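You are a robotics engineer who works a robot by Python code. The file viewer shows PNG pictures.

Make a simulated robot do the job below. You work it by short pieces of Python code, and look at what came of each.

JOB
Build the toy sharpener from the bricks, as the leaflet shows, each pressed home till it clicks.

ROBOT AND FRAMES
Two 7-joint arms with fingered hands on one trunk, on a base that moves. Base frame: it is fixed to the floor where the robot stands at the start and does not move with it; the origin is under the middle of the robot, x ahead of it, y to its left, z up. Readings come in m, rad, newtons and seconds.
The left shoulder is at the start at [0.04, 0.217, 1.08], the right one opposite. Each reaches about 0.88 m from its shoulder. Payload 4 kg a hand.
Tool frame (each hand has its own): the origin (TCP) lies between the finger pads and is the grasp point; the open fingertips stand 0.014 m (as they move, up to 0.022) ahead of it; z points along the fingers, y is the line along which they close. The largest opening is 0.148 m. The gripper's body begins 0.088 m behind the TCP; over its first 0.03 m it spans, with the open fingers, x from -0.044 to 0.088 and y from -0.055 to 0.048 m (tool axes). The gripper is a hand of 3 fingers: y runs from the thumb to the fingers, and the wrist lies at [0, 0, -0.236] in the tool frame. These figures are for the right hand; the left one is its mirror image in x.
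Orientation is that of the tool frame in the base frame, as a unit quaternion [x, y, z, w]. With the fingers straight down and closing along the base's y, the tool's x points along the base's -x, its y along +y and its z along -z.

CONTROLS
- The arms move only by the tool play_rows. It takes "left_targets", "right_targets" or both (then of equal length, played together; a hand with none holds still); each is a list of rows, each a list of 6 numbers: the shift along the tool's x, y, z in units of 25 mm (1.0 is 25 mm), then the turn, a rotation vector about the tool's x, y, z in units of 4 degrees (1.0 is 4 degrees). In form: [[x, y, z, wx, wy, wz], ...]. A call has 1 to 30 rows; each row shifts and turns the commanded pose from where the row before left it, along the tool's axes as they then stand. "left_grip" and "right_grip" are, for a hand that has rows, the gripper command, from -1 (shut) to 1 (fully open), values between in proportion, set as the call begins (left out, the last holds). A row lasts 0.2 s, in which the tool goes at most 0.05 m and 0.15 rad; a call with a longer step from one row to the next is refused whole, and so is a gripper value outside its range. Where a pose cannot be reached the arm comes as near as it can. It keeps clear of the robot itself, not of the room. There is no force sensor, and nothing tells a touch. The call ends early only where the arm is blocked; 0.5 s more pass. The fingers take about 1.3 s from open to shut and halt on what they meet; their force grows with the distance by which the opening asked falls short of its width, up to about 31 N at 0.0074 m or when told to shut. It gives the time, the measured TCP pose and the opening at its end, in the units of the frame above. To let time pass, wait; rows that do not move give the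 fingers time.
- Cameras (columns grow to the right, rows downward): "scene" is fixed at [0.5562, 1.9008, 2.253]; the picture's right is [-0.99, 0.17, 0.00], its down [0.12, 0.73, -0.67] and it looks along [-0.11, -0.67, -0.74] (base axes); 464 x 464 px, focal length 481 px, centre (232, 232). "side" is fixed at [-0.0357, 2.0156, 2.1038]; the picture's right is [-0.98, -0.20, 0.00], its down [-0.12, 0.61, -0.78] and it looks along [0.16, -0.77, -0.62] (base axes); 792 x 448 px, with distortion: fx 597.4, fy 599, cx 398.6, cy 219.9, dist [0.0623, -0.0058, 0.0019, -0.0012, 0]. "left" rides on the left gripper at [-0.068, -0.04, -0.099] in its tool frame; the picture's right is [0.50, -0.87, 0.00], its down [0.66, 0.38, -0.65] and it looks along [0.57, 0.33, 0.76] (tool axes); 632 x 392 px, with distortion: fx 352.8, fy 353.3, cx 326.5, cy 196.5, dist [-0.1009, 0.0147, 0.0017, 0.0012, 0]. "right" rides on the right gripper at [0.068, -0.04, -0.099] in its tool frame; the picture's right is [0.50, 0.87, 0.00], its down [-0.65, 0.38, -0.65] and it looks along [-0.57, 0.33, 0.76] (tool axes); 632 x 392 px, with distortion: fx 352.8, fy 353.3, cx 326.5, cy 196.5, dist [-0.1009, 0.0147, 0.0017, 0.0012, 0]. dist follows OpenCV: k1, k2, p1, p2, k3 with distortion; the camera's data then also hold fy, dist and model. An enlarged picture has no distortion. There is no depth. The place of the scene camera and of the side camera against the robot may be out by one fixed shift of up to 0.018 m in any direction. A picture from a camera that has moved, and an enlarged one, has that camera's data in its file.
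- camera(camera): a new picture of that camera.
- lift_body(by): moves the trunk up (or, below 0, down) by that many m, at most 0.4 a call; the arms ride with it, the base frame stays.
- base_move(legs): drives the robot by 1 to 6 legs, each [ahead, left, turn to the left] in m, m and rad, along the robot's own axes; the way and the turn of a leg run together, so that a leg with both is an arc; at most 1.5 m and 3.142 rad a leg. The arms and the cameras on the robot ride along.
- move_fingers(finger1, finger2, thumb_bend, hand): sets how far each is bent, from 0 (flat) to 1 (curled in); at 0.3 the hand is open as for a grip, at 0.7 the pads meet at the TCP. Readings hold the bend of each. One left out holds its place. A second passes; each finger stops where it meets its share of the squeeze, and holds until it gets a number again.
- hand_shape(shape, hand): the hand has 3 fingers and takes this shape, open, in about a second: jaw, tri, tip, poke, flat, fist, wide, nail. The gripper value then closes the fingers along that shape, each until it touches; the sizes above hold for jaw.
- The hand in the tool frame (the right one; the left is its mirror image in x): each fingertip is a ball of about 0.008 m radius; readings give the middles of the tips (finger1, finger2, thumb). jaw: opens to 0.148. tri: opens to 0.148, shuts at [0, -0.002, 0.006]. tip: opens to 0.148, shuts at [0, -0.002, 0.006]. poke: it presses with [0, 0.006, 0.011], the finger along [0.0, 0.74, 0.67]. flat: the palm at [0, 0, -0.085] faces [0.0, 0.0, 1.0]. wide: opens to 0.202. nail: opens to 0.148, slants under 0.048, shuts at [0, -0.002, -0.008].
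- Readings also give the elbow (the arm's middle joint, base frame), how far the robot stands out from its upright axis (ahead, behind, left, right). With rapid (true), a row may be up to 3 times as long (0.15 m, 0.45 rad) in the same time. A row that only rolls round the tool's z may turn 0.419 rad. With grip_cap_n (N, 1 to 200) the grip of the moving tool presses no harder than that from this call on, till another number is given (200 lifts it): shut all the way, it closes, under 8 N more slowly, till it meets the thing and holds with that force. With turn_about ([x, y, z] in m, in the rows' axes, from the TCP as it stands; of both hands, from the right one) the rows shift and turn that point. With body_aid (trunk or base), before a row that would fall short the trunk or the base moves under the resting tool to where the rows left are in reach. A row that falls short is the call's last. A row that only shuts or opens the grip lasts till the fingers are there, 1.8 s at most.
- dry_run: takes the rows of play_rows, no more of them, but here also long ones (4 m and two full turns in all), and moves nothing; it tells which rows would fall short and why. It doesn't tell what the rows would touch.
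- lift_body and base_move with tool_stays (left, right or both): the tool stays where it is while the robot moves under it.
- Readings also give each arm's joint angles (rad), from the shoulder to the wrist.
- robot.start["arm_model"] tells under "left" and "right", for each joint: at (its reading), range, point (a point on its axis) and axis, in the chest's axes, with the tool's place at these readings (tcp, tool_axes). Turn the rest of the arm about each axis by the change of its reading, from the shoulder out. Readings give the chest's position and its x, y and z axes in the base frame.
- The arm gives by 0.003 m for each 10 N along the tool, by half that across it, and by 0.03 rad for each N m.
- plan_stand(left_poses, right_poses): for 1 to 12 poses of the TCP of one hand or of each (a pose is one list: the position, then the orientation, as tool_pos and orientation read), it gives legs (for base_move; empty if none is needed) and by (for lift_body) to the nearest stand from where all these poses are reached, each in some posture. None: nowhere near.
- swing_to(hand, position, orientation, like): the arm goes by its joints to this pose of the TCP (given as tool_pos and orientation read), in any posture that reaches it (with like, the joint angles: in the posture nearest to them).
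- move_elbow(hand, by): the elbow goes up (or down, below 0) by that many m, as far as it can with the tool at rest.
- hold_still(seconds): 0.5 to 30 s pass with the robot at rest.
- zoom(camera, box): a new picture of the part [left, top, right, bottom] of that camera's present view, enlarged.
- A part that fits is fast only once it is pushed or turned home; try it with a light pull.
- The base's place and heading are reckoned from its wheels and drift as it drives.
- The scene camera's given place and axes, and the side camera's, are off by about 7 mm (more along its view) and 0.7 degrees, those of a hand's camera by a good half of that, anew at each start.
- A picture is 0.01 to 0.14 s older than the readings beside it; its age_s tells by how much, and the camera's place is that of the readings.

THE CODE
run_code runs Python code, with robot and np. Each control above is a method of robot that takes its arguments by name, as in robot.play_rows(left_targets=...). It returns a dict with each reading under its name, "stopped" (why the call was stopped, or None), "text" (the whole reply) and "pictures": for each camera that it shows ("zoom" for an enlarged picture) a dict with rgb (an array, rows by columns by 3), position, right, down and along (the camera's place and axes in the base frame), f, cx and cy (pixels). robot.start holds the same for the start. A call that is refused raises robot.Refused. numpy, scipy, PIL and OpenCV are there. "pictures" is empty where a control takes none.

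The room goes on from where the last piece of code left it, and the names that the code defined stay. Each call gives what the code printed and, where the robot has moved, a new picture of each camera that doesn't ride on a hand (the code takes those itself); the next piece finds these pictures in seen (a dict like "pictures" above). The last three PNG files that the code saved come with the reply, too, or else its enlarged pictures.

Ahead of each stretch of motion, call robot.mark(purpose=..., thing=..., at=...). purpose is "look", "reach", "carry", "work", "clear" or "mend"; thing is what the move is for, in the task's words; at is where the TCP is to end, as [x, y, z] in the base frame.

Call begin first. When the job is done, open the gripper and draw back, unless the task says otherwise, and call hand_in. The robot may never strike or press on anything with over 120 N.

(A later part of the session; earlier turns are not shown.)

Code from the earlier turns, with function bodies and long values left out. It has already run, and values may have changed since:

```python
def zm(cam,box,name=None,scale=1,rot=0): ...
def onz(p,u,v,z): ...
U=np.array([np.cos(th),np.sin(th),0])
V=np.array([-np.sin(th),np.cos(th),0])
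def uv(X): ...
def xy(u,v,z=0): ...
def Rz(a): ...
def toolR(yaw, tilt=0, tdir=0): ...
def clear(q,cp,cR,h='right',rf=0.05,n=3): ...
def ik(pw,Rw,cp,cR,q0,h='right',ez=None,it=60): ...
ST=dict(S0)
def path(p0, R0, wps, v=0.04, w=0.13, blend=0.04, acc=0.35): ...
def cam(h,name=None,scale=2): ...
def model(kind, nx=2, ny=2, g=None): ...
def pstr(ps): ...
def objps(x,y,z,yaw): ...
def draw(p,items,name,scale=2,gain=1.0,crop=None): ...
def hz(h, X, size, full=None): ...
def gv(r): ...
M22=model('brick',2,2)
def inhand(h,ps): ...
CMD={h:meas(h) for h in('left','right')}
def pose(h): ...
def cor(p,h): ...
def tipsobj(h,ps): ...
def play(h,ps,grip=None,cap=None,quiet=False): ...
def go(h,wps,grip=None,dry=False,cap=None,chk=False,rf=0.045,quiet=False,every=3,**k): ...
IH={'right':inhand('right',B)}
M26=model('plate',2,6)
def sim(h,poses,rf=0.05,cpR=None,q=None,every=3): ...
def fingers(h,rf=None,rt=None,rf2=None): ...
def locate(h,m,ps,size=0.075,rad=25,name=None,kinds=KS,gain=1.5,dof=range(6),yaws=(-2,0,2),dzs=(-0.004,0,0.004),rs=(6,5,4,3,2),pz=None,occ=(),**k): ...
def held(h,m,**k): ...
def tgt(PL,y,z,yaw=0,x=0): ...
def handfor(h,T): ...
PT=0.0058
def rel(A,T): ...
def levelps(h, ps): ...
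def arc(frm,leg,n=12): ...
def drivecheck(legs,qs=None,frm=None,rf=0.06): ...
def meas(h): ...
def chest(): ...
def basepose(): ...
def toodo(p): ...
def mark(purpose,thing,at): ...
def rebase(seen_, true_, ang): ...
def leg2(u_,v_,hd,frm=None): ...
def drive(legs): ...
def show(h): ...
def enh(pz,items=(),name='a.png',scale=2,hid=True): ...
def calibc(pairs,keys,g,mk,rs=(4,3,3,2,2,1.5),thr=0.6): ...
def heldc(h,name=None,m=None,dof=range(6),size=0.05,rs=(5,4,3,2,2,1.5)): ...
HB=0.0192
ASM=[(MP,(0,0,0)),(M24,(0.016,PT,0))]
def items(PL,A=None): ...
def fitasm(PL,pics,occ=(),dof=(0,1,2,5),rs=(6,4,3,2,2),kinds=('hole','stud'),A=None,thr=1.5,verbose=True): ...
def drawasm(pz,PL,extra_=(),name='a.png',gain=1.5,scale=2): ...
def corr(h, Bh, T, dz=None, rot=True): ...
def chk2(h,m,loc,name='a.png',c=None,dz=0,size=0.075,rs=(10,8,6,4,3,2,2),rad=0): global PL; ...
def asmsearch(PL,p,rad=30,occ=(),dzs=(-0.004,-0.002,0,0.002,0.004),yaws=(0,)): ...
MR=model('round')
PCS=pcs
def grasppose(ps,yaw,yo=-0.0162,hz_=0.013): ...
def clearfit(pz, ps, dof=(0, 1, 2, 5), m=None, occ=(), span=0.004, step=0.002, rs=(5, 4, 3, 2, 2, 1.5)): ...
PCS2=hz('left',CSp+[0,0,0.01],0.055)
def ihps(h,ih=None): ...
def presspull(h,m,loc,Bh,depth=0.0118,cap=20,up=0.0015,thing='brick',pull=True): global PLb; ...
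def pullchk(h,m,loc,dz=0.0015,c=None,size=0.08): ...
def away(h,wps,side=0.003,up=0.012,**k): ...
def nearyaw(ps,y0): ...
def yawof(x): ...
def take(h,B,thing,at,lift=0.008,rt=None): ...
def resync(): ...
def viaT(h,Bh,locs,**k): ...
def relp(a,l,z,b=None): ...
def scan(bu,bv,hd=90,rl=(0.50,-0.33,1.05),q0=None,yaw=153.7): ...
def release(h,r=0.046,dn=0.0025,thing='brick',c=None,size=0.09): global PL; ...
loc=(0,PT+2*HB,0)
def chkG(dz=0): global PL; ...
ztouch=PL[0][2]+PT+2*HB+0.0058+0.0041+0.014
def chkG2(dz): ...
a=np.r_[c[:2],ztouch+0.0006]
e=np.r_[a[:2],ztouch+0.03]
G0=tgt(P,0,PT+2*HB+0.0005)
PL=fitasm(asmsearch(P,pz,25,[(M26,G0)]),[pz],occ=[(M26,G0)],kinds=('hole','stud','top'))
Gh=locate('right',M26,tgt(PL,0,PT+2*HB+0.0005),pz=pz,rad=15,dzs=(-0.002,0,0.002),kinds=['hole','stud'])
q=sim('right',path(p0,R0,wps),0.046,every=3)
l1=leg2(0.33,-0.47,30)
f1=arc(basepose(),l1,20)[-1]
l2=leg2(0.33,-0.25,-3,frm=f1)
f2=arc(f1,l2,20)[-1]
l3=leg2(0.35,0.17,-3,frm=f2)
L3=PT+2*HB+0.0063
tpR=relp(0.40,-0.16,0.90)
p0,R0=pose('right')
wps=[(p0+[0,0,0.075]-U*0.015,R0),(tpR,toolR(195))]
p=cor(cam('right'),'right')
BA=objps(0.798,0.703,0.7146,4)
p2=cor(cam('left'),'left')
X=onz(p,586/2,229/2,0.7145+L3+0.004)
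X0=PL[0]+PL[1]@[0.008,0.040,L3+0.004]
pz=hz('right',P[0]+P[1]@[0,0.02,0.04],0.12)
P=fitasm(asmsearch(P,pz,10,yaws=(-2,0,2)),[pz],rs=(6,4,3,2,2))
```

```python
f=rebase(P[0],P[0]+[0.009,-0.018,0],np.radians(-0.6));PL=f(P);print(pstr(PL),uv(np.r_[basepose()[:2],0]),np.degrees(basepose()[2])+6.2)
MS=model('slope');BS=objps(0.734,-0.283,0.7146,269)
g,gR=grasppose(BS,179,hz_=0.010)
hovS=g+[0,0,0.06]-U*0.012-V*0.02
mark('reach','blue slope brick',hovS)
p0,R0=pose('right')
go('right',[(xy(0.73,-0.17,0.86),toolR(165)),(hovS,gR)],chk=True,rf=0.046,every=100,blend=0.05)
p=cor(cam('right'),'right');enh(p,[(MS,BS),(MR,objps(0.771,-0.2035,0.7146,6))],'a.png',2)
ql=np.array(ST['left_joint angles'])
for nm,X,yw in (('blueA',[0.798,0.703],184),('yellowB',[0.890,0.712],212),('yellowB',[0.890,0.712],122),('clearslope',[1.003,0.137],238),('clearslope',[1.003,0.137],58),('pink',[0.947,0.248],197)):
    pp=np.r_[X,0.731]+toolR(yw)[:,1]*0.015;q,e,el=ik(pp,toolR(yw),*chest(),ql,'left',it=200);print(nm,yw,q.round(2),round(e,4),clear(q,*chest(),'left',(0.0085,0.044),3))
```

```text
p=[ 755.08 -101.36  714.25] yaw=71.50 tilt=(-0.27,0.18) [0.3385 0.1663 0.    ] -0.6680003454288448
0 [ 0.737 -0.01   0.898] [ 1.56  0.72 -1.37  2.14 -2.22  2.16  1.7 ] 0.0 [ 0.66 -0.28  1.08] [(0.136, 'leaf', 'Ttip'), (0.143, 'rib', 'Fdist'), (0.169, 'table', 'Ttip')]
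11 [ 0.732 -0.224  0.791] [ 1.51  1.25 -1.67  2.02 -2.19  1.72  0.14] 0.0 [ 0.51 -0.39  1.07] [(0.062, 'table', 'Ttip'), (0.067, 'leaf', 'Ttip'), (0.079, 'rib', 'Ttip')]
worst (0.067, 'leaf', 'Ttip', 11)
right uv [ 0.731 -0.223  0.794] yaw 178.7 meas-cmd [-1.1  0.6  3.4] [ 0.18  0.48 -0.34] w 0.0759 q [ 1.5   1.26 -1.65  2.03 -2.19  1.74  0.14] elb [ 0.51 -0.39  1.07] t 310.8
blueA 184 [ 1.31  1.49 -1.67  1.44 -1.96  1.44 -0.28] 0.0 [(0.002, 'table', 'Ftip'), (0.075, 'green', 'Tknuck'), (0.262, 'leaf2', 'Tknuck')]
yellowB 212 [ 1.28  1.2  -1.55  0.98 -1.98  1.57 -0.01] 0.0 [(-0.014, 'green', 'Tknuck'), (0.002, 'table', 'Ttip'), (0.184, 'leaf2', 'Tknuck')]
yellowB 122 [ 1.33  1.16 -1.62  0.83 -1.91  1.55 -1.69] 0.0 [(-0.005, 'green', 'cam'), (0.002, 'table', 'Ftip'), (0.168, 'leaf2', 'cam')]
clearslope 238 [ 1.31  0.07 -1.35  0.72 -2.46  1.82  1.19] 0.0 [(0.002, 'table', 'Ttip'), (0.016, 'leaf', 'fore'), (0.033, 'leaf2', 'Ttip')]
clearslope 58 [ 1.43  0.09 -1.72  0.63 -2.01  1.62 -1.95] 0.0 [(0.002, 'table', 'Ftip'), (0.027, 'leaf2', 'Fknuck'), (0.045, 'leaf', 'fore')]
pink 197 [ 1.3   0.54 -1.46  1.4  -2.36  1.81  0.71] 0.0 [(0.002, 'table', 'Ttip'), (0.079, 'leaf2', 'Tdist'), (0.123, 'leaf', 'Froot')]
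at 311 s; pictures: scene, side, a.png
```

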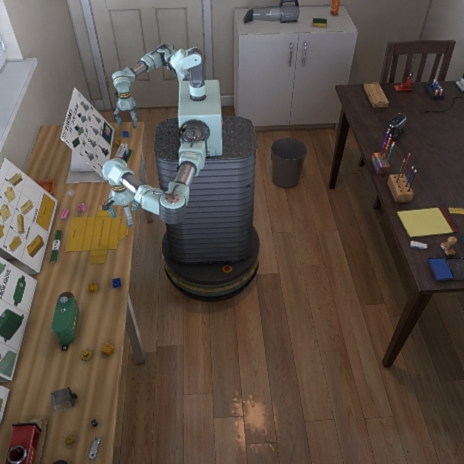

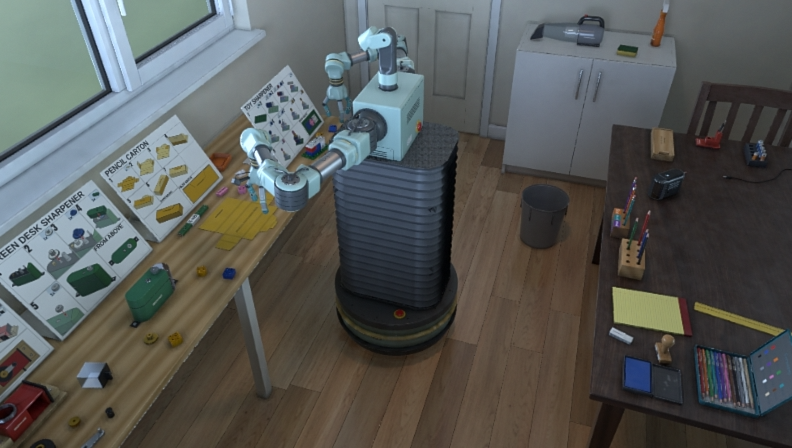

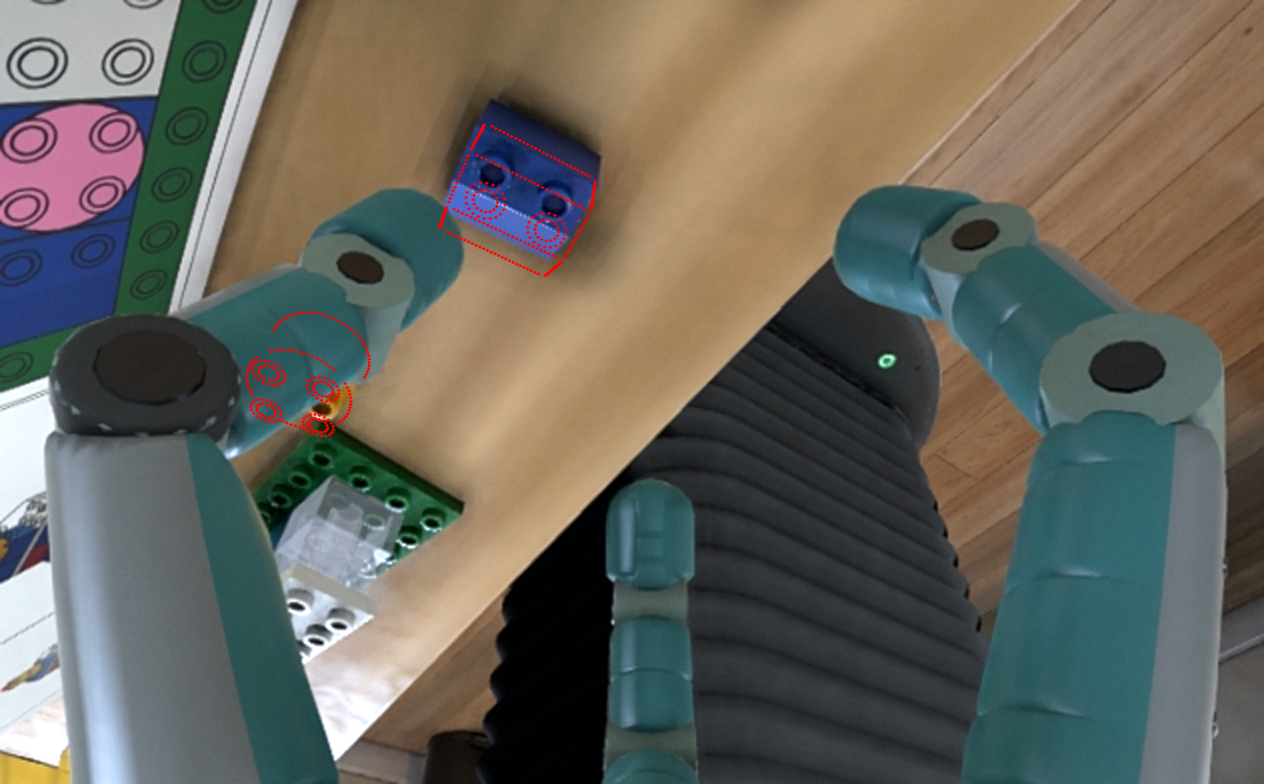

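```python
g,gR=grasppose(BA,184)
mark('reach','blue 2x2 brick',g)
go('left',[(g+[0,0,0.09]-V*0.04,gR),(g+[0,0,0.04],gR)],blend=0.04,chk=True,rf=0.046,every=100)
p2=cor(cam('left'),'left');YB=objps(0.890,0.712,0.7146,32);enh(p2,[(M22,BA),(MR,YB)],'a.png',2)
B=locate('left',M22,levelps('left',BA),size=0.09,rad=70,yaws=(-8,-4,0,4,8),dzs=(0,),dof=(0,1,2,5),name='b.png')
```

```text
0 [0.679 0.566 0.867] [ 1.54  1.45 -1.45  2.21 -2.19  2.01 -0.  ] 0.0 [0.46 0.74 1.08] [(0.138, 'table', 'Ttip'), (0.25, 'green', 'cam'), (0.333, 'leaf2', 'Ttip')]
8 [0.701 0.782 0.774] [ 1.37  1.53 -1.6   1.48 -2.04  1.61 -0.33] 0.0 [0.43 0.74 1.07] [(0.045, 'table', 'Ftip'), (0.075, 'green', 'Tknuck'), (0.275, 'leaf2', 'Tknuck')]
worst (0.075, 'green', 'Tknuck', 8)
left uv [0.702 0.784 0.776] yaw 184.3 meas-cmd [0.3 1.9 2.3] [ 0.24 -0.08  0.26] w 0.0759 q [ 1.31  1.54 -1.52  1.5  -2.05  1.63 -0.34] elb [0.43 0.75 1.07] t 313.0
fit n=161 med=0.36 in=0.83 p=[796.3  693.96 712.39] yaw=3.01 tilt=(0.08,0.24)
at 313 s; pictures: scene, side, a.png, b.png
```

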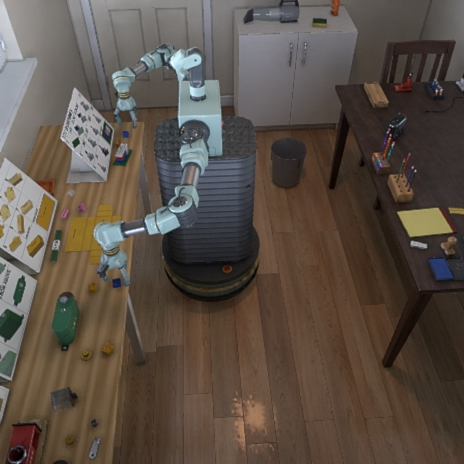

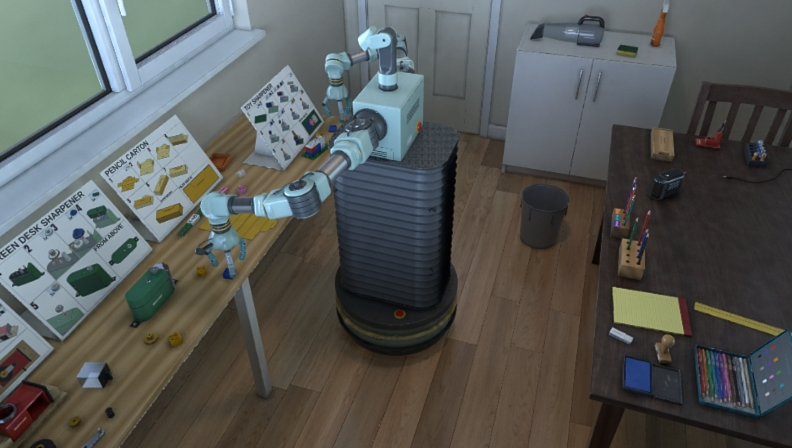

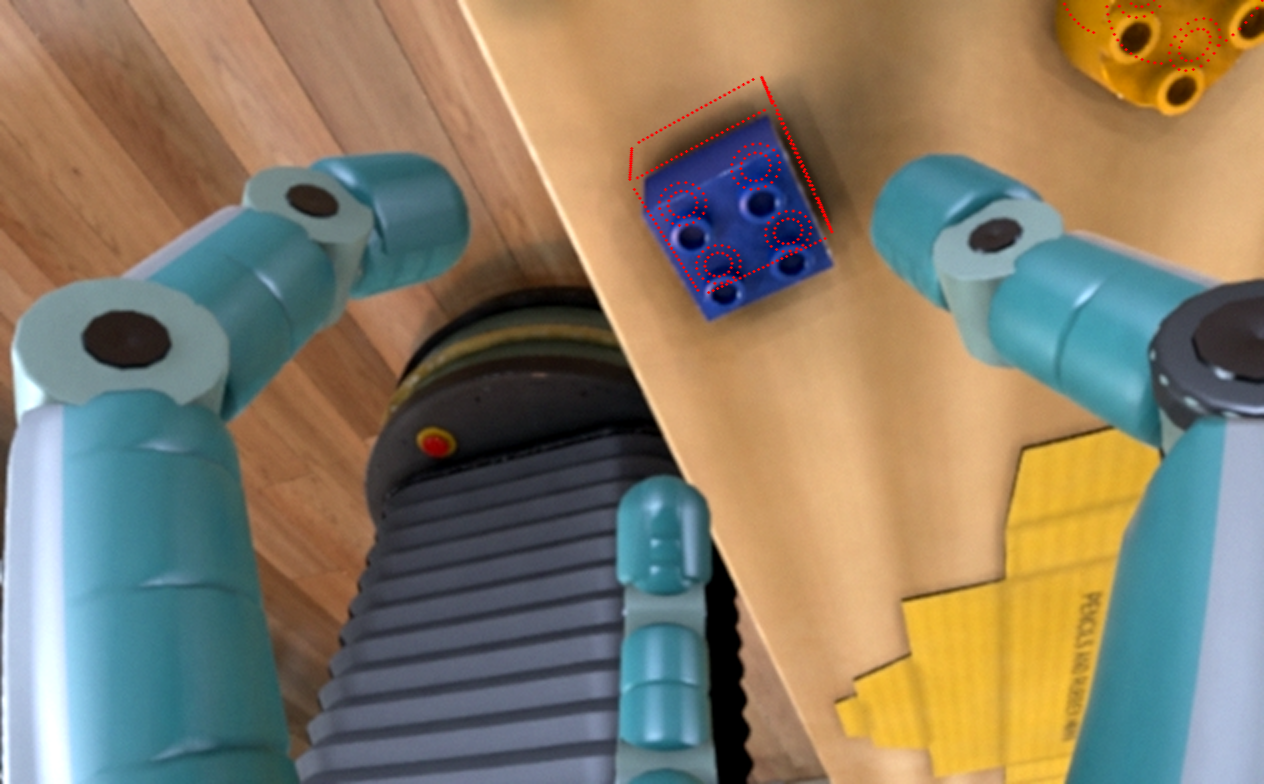

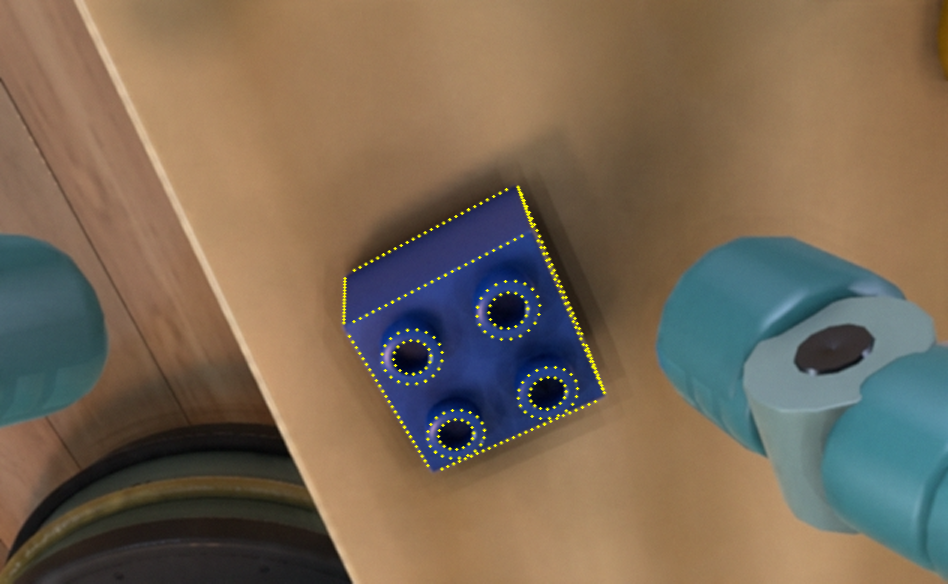

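```python
B=(np.r_[B[0][:2],max(B[0][2],0.7128)],B[1])
g,gR=grasppose(B,nearyaw(B,184),yo=-0.0162,hz_=0.0125)
fingers('left',0.0085,None)
go('left',[(g+[0,0,0.024],gR),(g,gR)],v=0.012,blend=0.006)
B=locate('left',M22,levelps('left',B),size=0.055,rad=30,dof=(0,1,2,5),name='a.png');ih=inhand('left',B);print(pstr(ih),tipsobj('left',B).tolist())
if abs(ih[0][0])<0.003 and -0.0205<ih[0][1]<-0.013 and 0.016<ih[0][2]<0.021:
    take('left',B,'blue 2x2 brick',tgt(PL,0,L3+0.023)[0])
    Bh=held('left',M22,size=0.055,rad=25,name='b.png');print(ST['left_bend'],ST['left_width'])
```

```text
t 314.3 w 0.0457 [0.61, 0.59, 0.49] [[-18.9, 10.7, 8.8], [22.0, 13.2, 9.4], [-0.3, -46.1, 5.5]] []
left uv [0.699 0.775 0.732] yaw 183.3 meas-cmd [-1.1  1.6  0.9] [0.32 0.   0.26] w 0.0366 q [ 1.22  1.52 -1.56  1.51 -1.99  1.46 -0.25] elb [0.43 0.74 1.07] t 316.7
fit n=154 med=0.42 in=0.85 p=[798.5  694.91 713.44] yaw=2.91 tilt=(0.00,0.32)
p=[ -0.83 -18.45  17.86] yaw=270.10 tilt=(-0.32,-0.02) [[-8.7, -22.9, 11.7], [9.4, -23.0, 12.2], [0.5, 27.7, 12.4]]
t 318.5 w 0.0285 [0.68, 0.68, 0.56] [[-7.8, 6.4, 5.3], [9.1, 6.8, 5.5], [0.1, -35.4, 6.8]] []
fit n=131 med=0.22 in=0.97 p=[793.93 693.8  721.85] yaw=4.41 tilt=(0.78,0.34)
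  in hand p=[  0.03 -13.83  17.45] yaw=268.60 tilt=(-0.30,-0.79) tips [[-6.3, -20.6, 11.8], [4.8, -19.5, 12.4], [0.4, 20.5, 11.9]]
[0.7, 0.7, 0.56] 0.0274
at 320 s; pictures: scene, side, a.png, b.png
```

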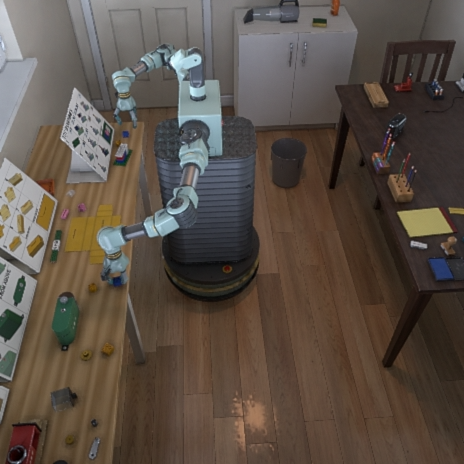

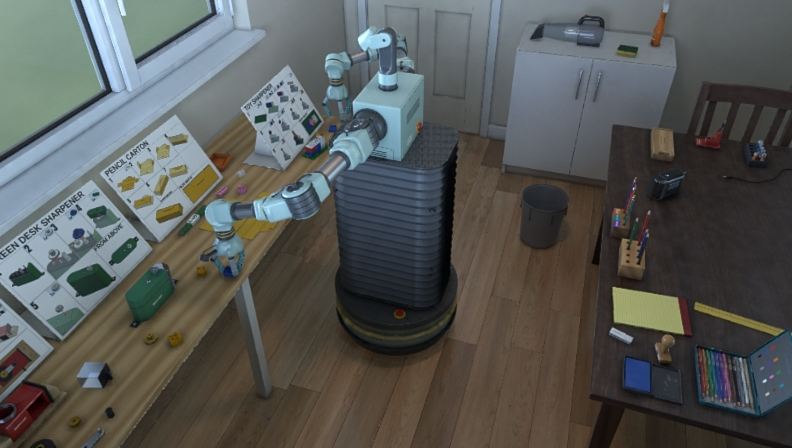

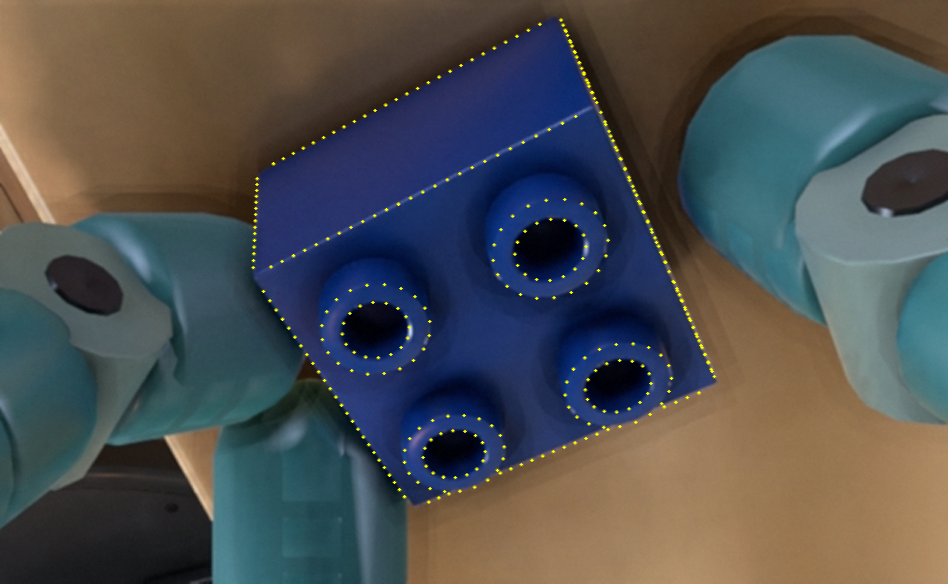

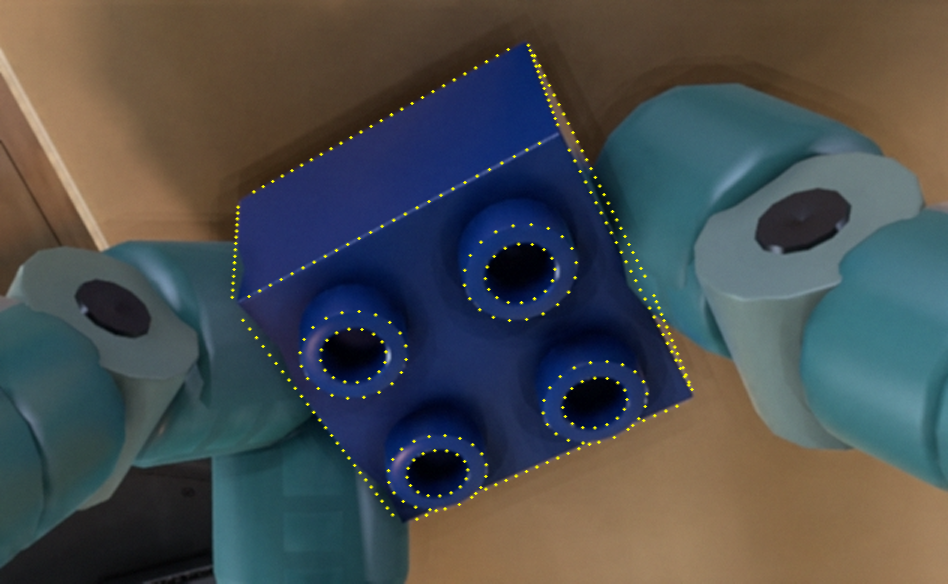

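```python
IH['left']=(IH['left'][0],IH['left'][1]@Rz(np.pi/2))
loc=(0,L3,0)
hp,hR=handfor('left',tgt(PL,0,L3+0.016));print(yawof(hR))
p0,R0=pose('left')
go('left',[(p0+[0,0,0.05],R0),(xy(0.72,0.45,0.83),toolR(172)),(hp+[0,0,0.03]+V*0.05,hR),(hp,hR)],v=0.045,chk=True,rf=(0.0085,0.036),every=100)
Bh=chk2('left',M22,loc,c=[0,0.022,0.04],size=0.11,rad=30)
```

```text
160.09962746336856
0 [0.701 0.773 0.755] [ 1.26  1.52 -1.53  1.52 -2.02  1.54 -0.28] 0.0 [0.43 0.75 1.07] [(0.026, 'table', 'Ttip'), (0.085, 'green', 'Tknuck'), (0.273, 'leaf2', 'Tknuck')]
20 [ 0.748 -0.016  0.798] [ 1.41 -0.23 -1.52  1.36 -2.42  1.99  0.71] 0.0 [0.72 0.26 1.02] [(0.067, 'leaf', 'Ttip'), (0.069, 'table', 'Ftip'), (0.095, 'rib', 'cam')]
worst (0.067, 'leaf', 'Ttip', 20)
left uv [ 0.749 -0.015  0.8  ] yaw 160.4 meas-cmd [1.8 0.5 2.2] [ 0.01 -0.09  0.27] w 0.0274 q [ 1.45 -0.22 -1.56  1.4  -2.34  1.93  0.77] elb [0.73 0.27 1.03] t 325.3
  in hand p=[  0.26 -14.17  17.71] yaw=178.60 tilt=(-0.29,-1.00) tips [[-21.0, 6.5, 12.0], [-19.9, -4.5, 12.5], [20.1, -0.2, 12.3]]
asm n=[(0, 157), (6, 158)] med=0.49 in=0.83 p=[ 751.62 -103.27  715.11] yaw=71.51 tilt=(0.09,0.01)
off [ 2.56  2.74 14.89] mm, turn [-0.04 -0.19 -0.01] deg meas-cmd [1.8 0.5 2.2]
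at 325 s; pictures: scene, side, a.png
```

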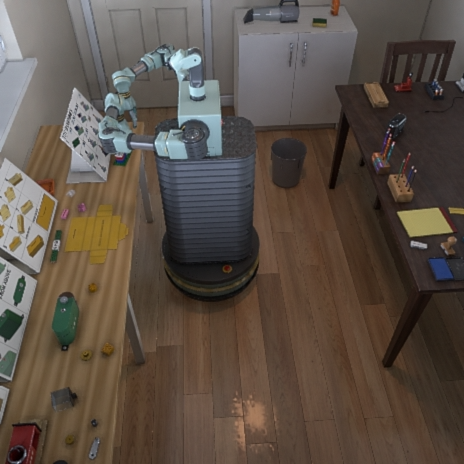

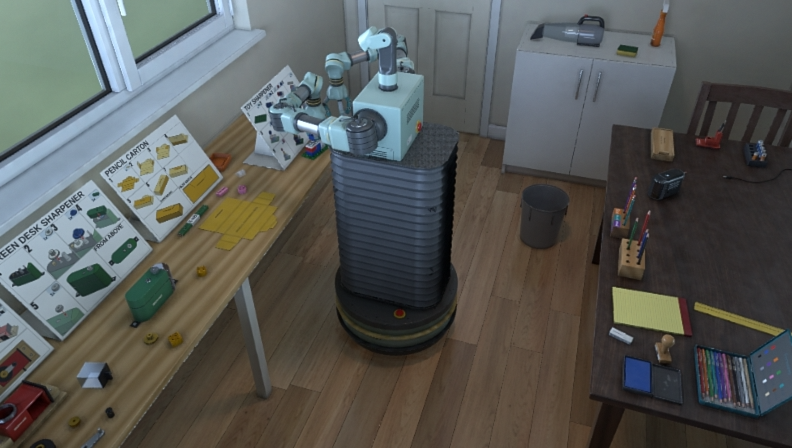

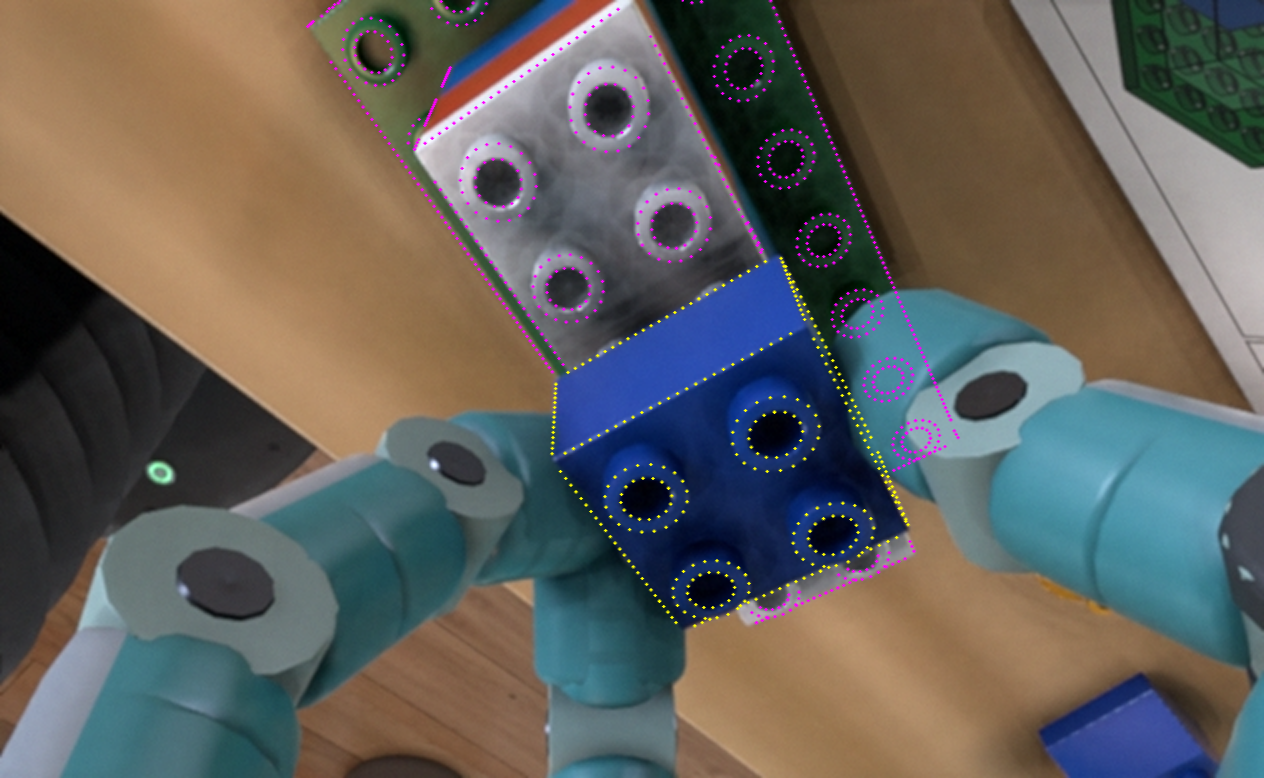

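```python
def chk2(h,m,loc,name='a.png',c=None,dz=0,size=0.075,rs=(10,8,6,4,3,2,2),rad=0,hk={},six=True):
    global PL
    Bh=heldc(h,m=m,**hk) if m.get('clear') else held(h,m,verbose=False,rad=8,**hk)
    if m.get('clear'): IH[h]=inhand(h,Bh)
    P=levelps(h,(PL[0]+[0,0,dz],PL[1]))
    pz=hz(h,P[0]+P[1]@(c if c is not None else [0,loc[0]*0.5,loc[1]+0.014]),size);chk2.pz=pz
    if rad: P=asmsearch(P,pz,rad,[(m,Bh)])
    PL=fitasm(P,[pz],occ=[(m,Bh)],rs=rs,verbose=not six)
    if six: PL=fitasm(PL,[pz],occ=[(m,Bh)],rs=(3,2,2),dof=range(6))
    print(rel(Bh,tgt(PL,*loc)),'meas-cmd',((meas(h)[0]-CMD[h][0])*1000).round(1))
    drawasm(pz,PL,[(m,Bh)],name);return Bh
viaT('left',Bh,[(0,L3+0.011),(0,L3+0.0056)],v=0.006,blend=0.002)
Bh=chk2('left',M22,loc,c=[0,0.025,0.04],size=0.095,rad=12,name='b.png')
d=PL[1].T@(Bh[0]-tgt(PL,*loc)[0])
if max(abs(d[0]),abs(d[1]))<0.002 and d[2]>0.0042:
    play('left',[corr('left',Bh,tgt(PL,0,L3+z)) for z in (0.0048,0.0029)])
    Bh=chk2('left',M22,loc,c=[0,0.025,0.04],size=0.095,rad=12)
```

```text
left uv [ 0.745 -0.017  0.788] yaw 160.4 meas-cmd [ 0.7  1.  -0.5] [ 0.42 -0.2   0.26] w 0.0275 q [ 1.44 -0.23 -1.57  1.4  -2.35  1.93  0.78] elb [0.72 0.26 1.03] t 326.6
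  in hand p=[  0.19 -14.19  17.61] yaw=178.41 tilt=(-0.03,-1.12) tips [[-21.0, 6.6, 11.8], [-20.0, -4.5, 12.4], [20.1, -0.3, 12.2]]
asm n=[(0, 137), (6, 196)] med=0.27 in=0.93 p=[ 753.24 -104.67  715.97] yaw=71.64 tilt=(-0.02,0.76)
off [-1.64  0.22  4.85] mm, turn [0.94 0.45 0.05] deg meas-cmd [ 0.7  1.  -0.5]
left uv [ 0.746 -0.016  0.787] yaw 160.4 meas-cmd [0.4 1.7 0.5] [0.35 0.16 0.3 ] w 0.0275 q [ 1.42 -0.22 -1.57  1.4  -2.36  1.91  0.79] elb [0.73 0.27 1.03] t 327.2
  in hand p=[  0.17 -13.97  17.5 ] yaw=178.70 tilt=(0.17,-1.54) tips [[-20.9, 6.5, 11.5], [-19.8, -4.5, 12.2], [20.2, -0.2, 12.3]]
asm n=[(0, 139), (6, 194)] med=0.28 in=0.91 p=[ 753.51 -104.6   715.55] yaw=71.58 tilt=(-0.36,0.91)
off [-0.1  -0.17  3.42] mm, turn [ 0.24  0.79 -0.21] deg meas-cmd [0.4 1.7 0.5]
at 327 s; pictures: scene, side, b.png, a.png
```

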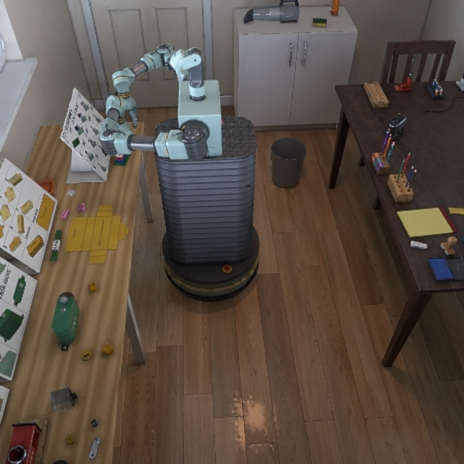

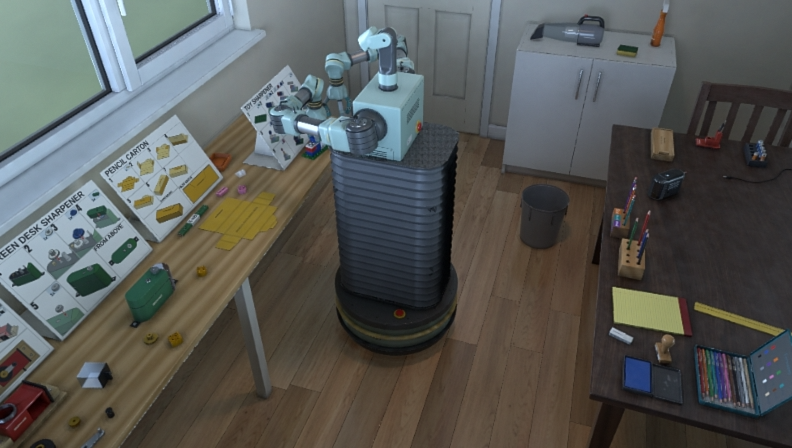

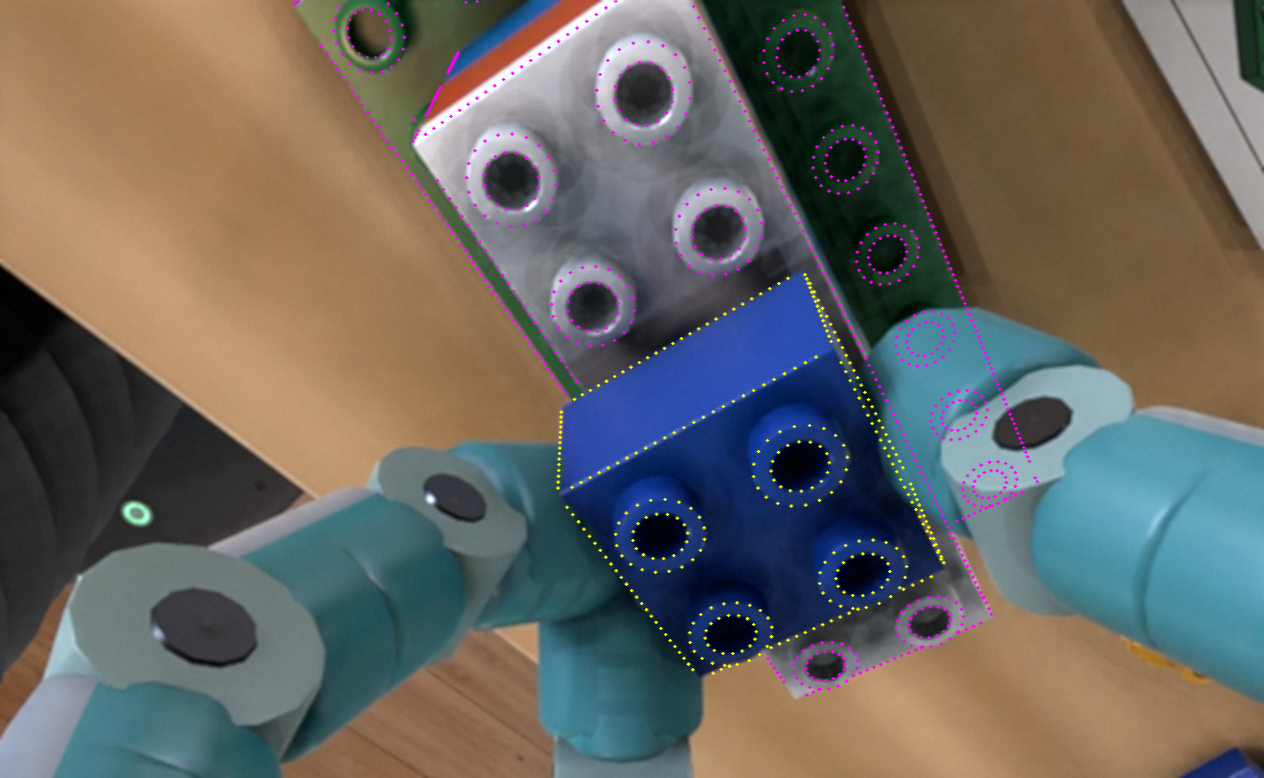

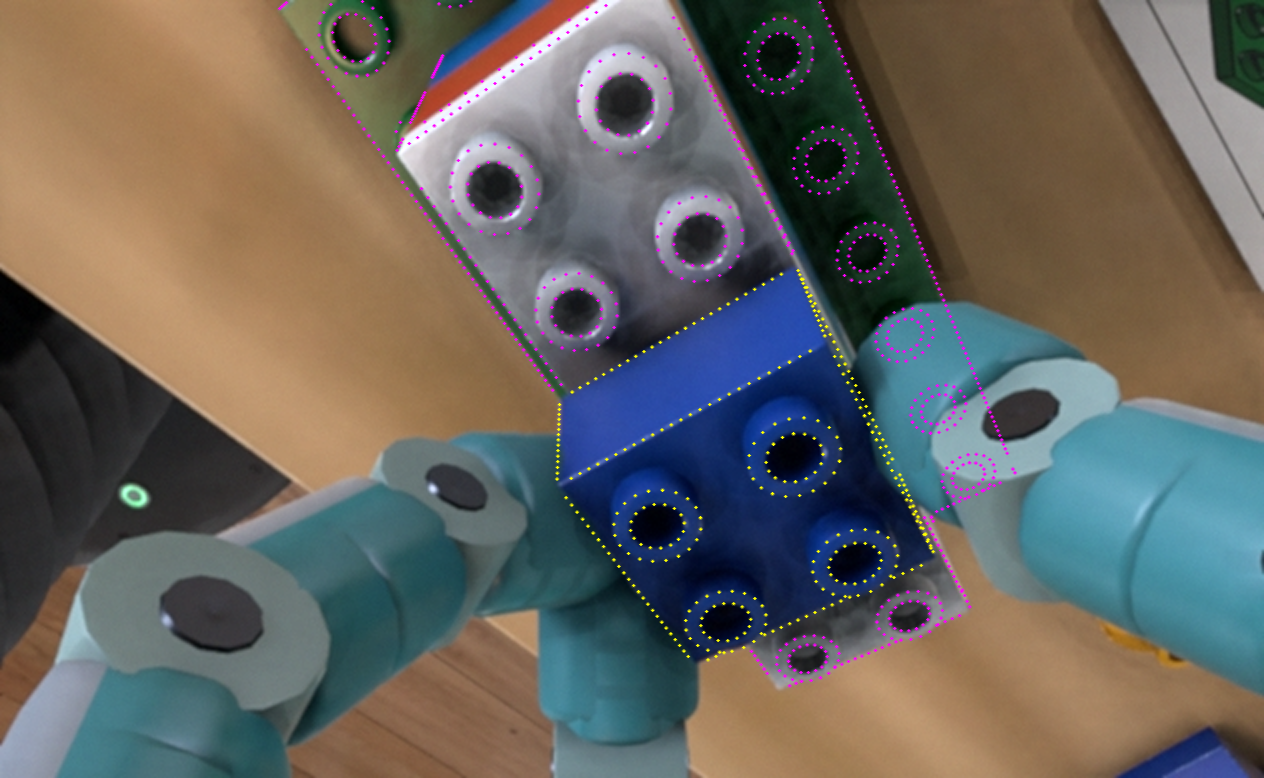

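```python
presspull('left',M22,loc,Bh,depth=0.0128,thing='blue 2x2 brick')
P=pullchk('left',M22,loc,c=[0,0.025,0.042],size=0.095)
zm('side',[298,133,334,163],'c.png',2);
```

```text
pressed: meas-cmd [0.7 2.2 8.9] [0.71, 0.7, 0.56]
left uv [ 0.747 -0.016  0.784] yaw 160.5 meas-cmd [ 1.5  2.3 -0.8] [ 0.38 -0.09  0.47] w 0.0277 q [ 1.42 -0.22 -1.57  1.4  -2.36  1.9   0.79] elb [0.72 0.26 1.03] t 329.3
asm n=[(0, 150), (6, 196)] med=0.30 in=0.91 p=[ 752.56 -104.38  717.78] yaw=71.57 tilt=(-0.05,0.99)
plate rose by 2.22 mm
brick fit n=89 med=0.39 in=0.92  off [-0.12 -0.39 -0.27] mm, turn [-0.14  0.09 -0.31] deg
at 329 s; pictures: scene, side, a.png, c.png
```

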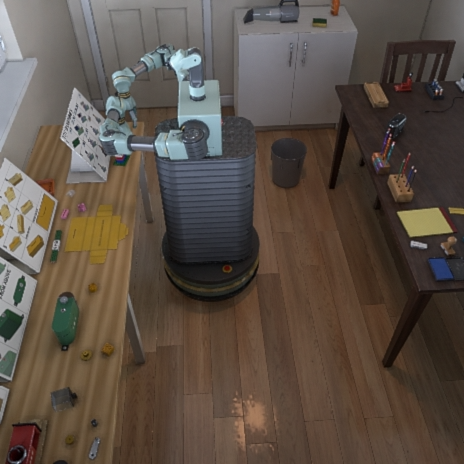

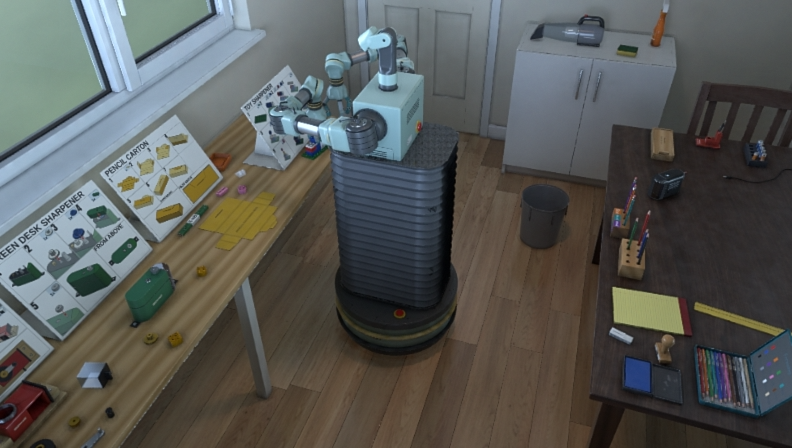

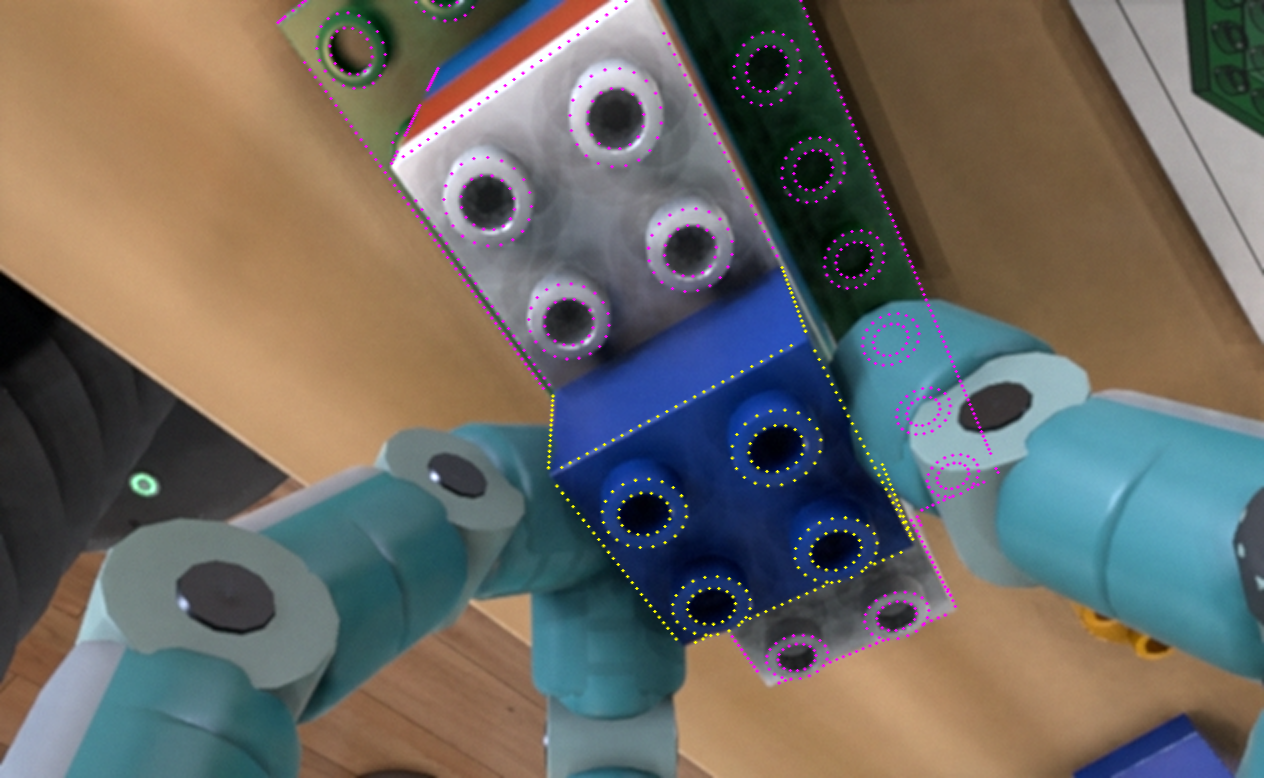

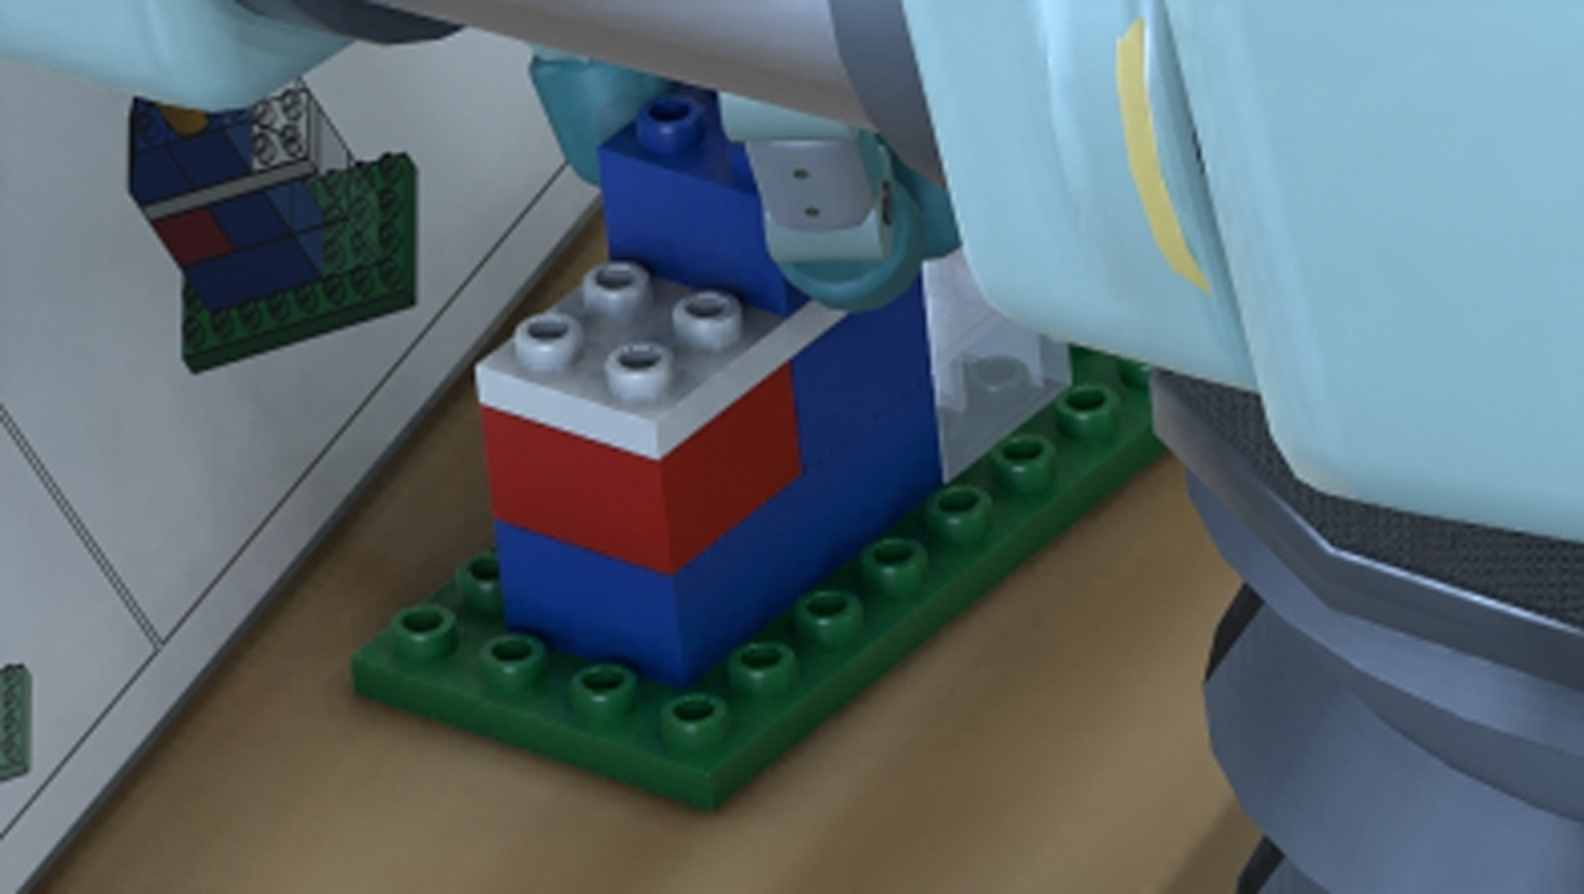

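```python
print(loc,len(ASM))
ASM.append((M22,loc))
release('left',thing='blue 2x2 brick',c=[0,0.025,0.042])
drawasm(release.pz,PL,name='a.png')
print(ST['left_width'],pstr(PL))
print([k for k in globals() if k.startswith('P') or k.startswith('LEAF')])
```

```text
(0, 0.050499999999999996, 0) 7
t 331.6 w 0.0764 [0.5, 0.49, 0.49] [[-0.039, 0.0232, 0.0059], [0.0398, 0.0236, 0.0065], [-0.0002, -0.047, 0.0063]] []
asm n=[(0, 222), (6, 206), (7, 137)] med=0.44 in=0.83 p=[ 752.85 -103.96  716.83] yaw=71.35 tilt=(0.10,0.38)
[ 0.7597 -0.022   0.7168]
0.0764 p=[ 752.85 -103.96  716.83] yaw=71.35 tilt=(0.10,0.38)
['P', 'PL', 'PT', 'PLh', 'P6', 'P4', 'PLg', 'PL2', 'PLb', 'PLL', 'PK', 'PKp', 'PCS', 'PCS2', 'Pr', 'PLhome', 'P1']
at 332 s; pictures: scene, side, a.png
```

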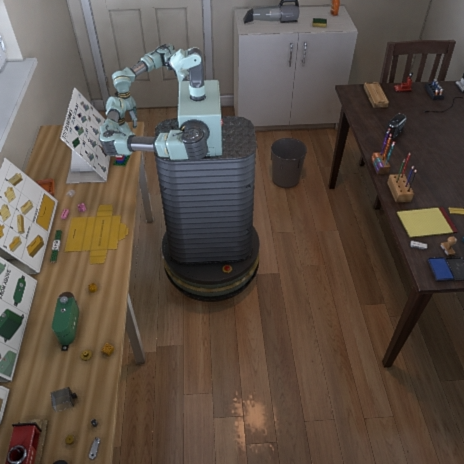

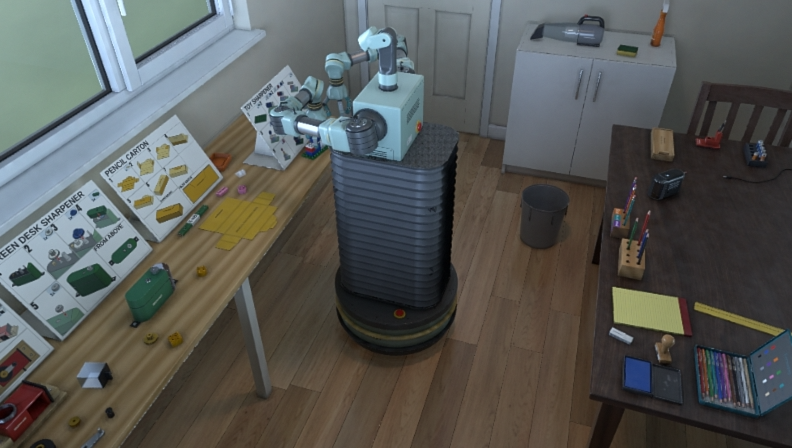

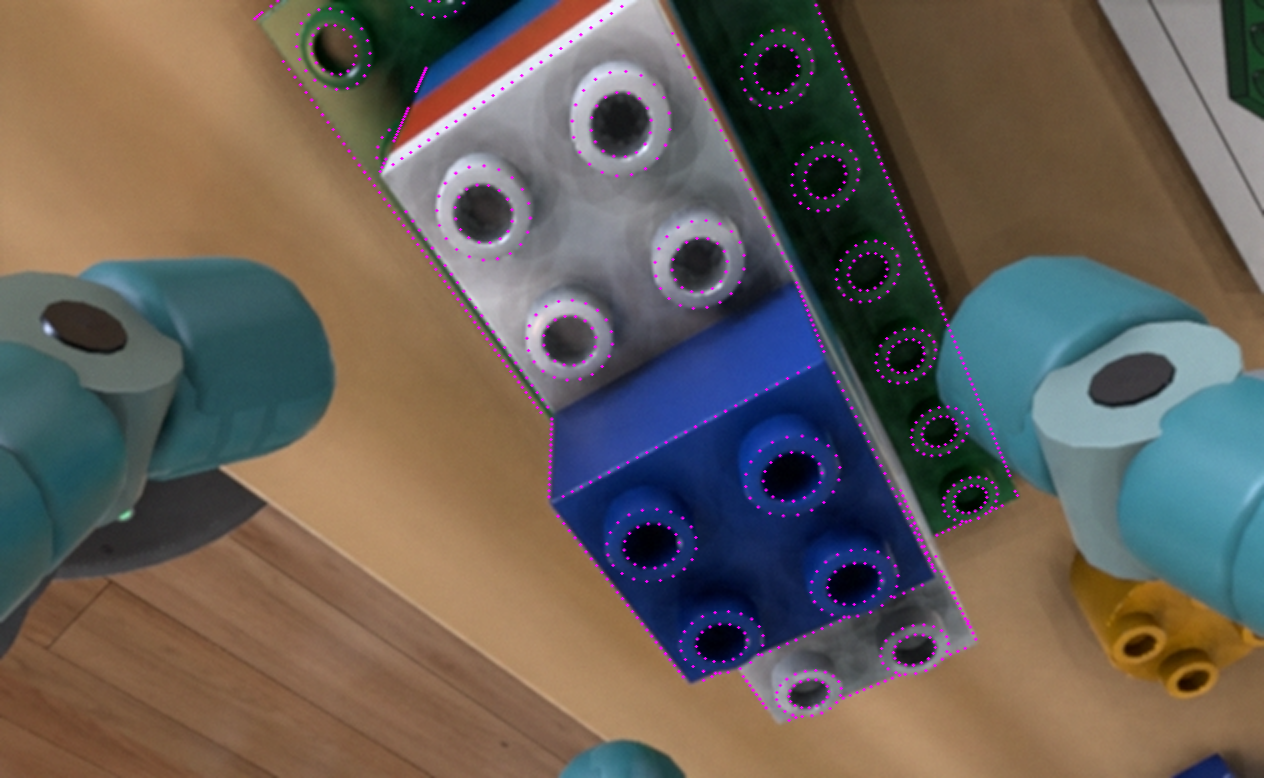

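```python
enh(PCS,name='a.png',scale=1.5);enh(PCS2,name='b.png',scale=1.5)
pz=hz('right',BS[0]+[0,-0.006,0.01],0.07);draw(pz,[(MS,BS)],'c.png',gain=1.8)
print(U,V,pstr(BS))
```

```text
[ 0.9942 -0.108   0.    ] [0.108  0.9942 0.    ] p=[ 734.  -283.   714.6] yaw=269.00 tilt=(0.00,0.00)
at 332 s; pictures: a.png, b.png, c.png
```

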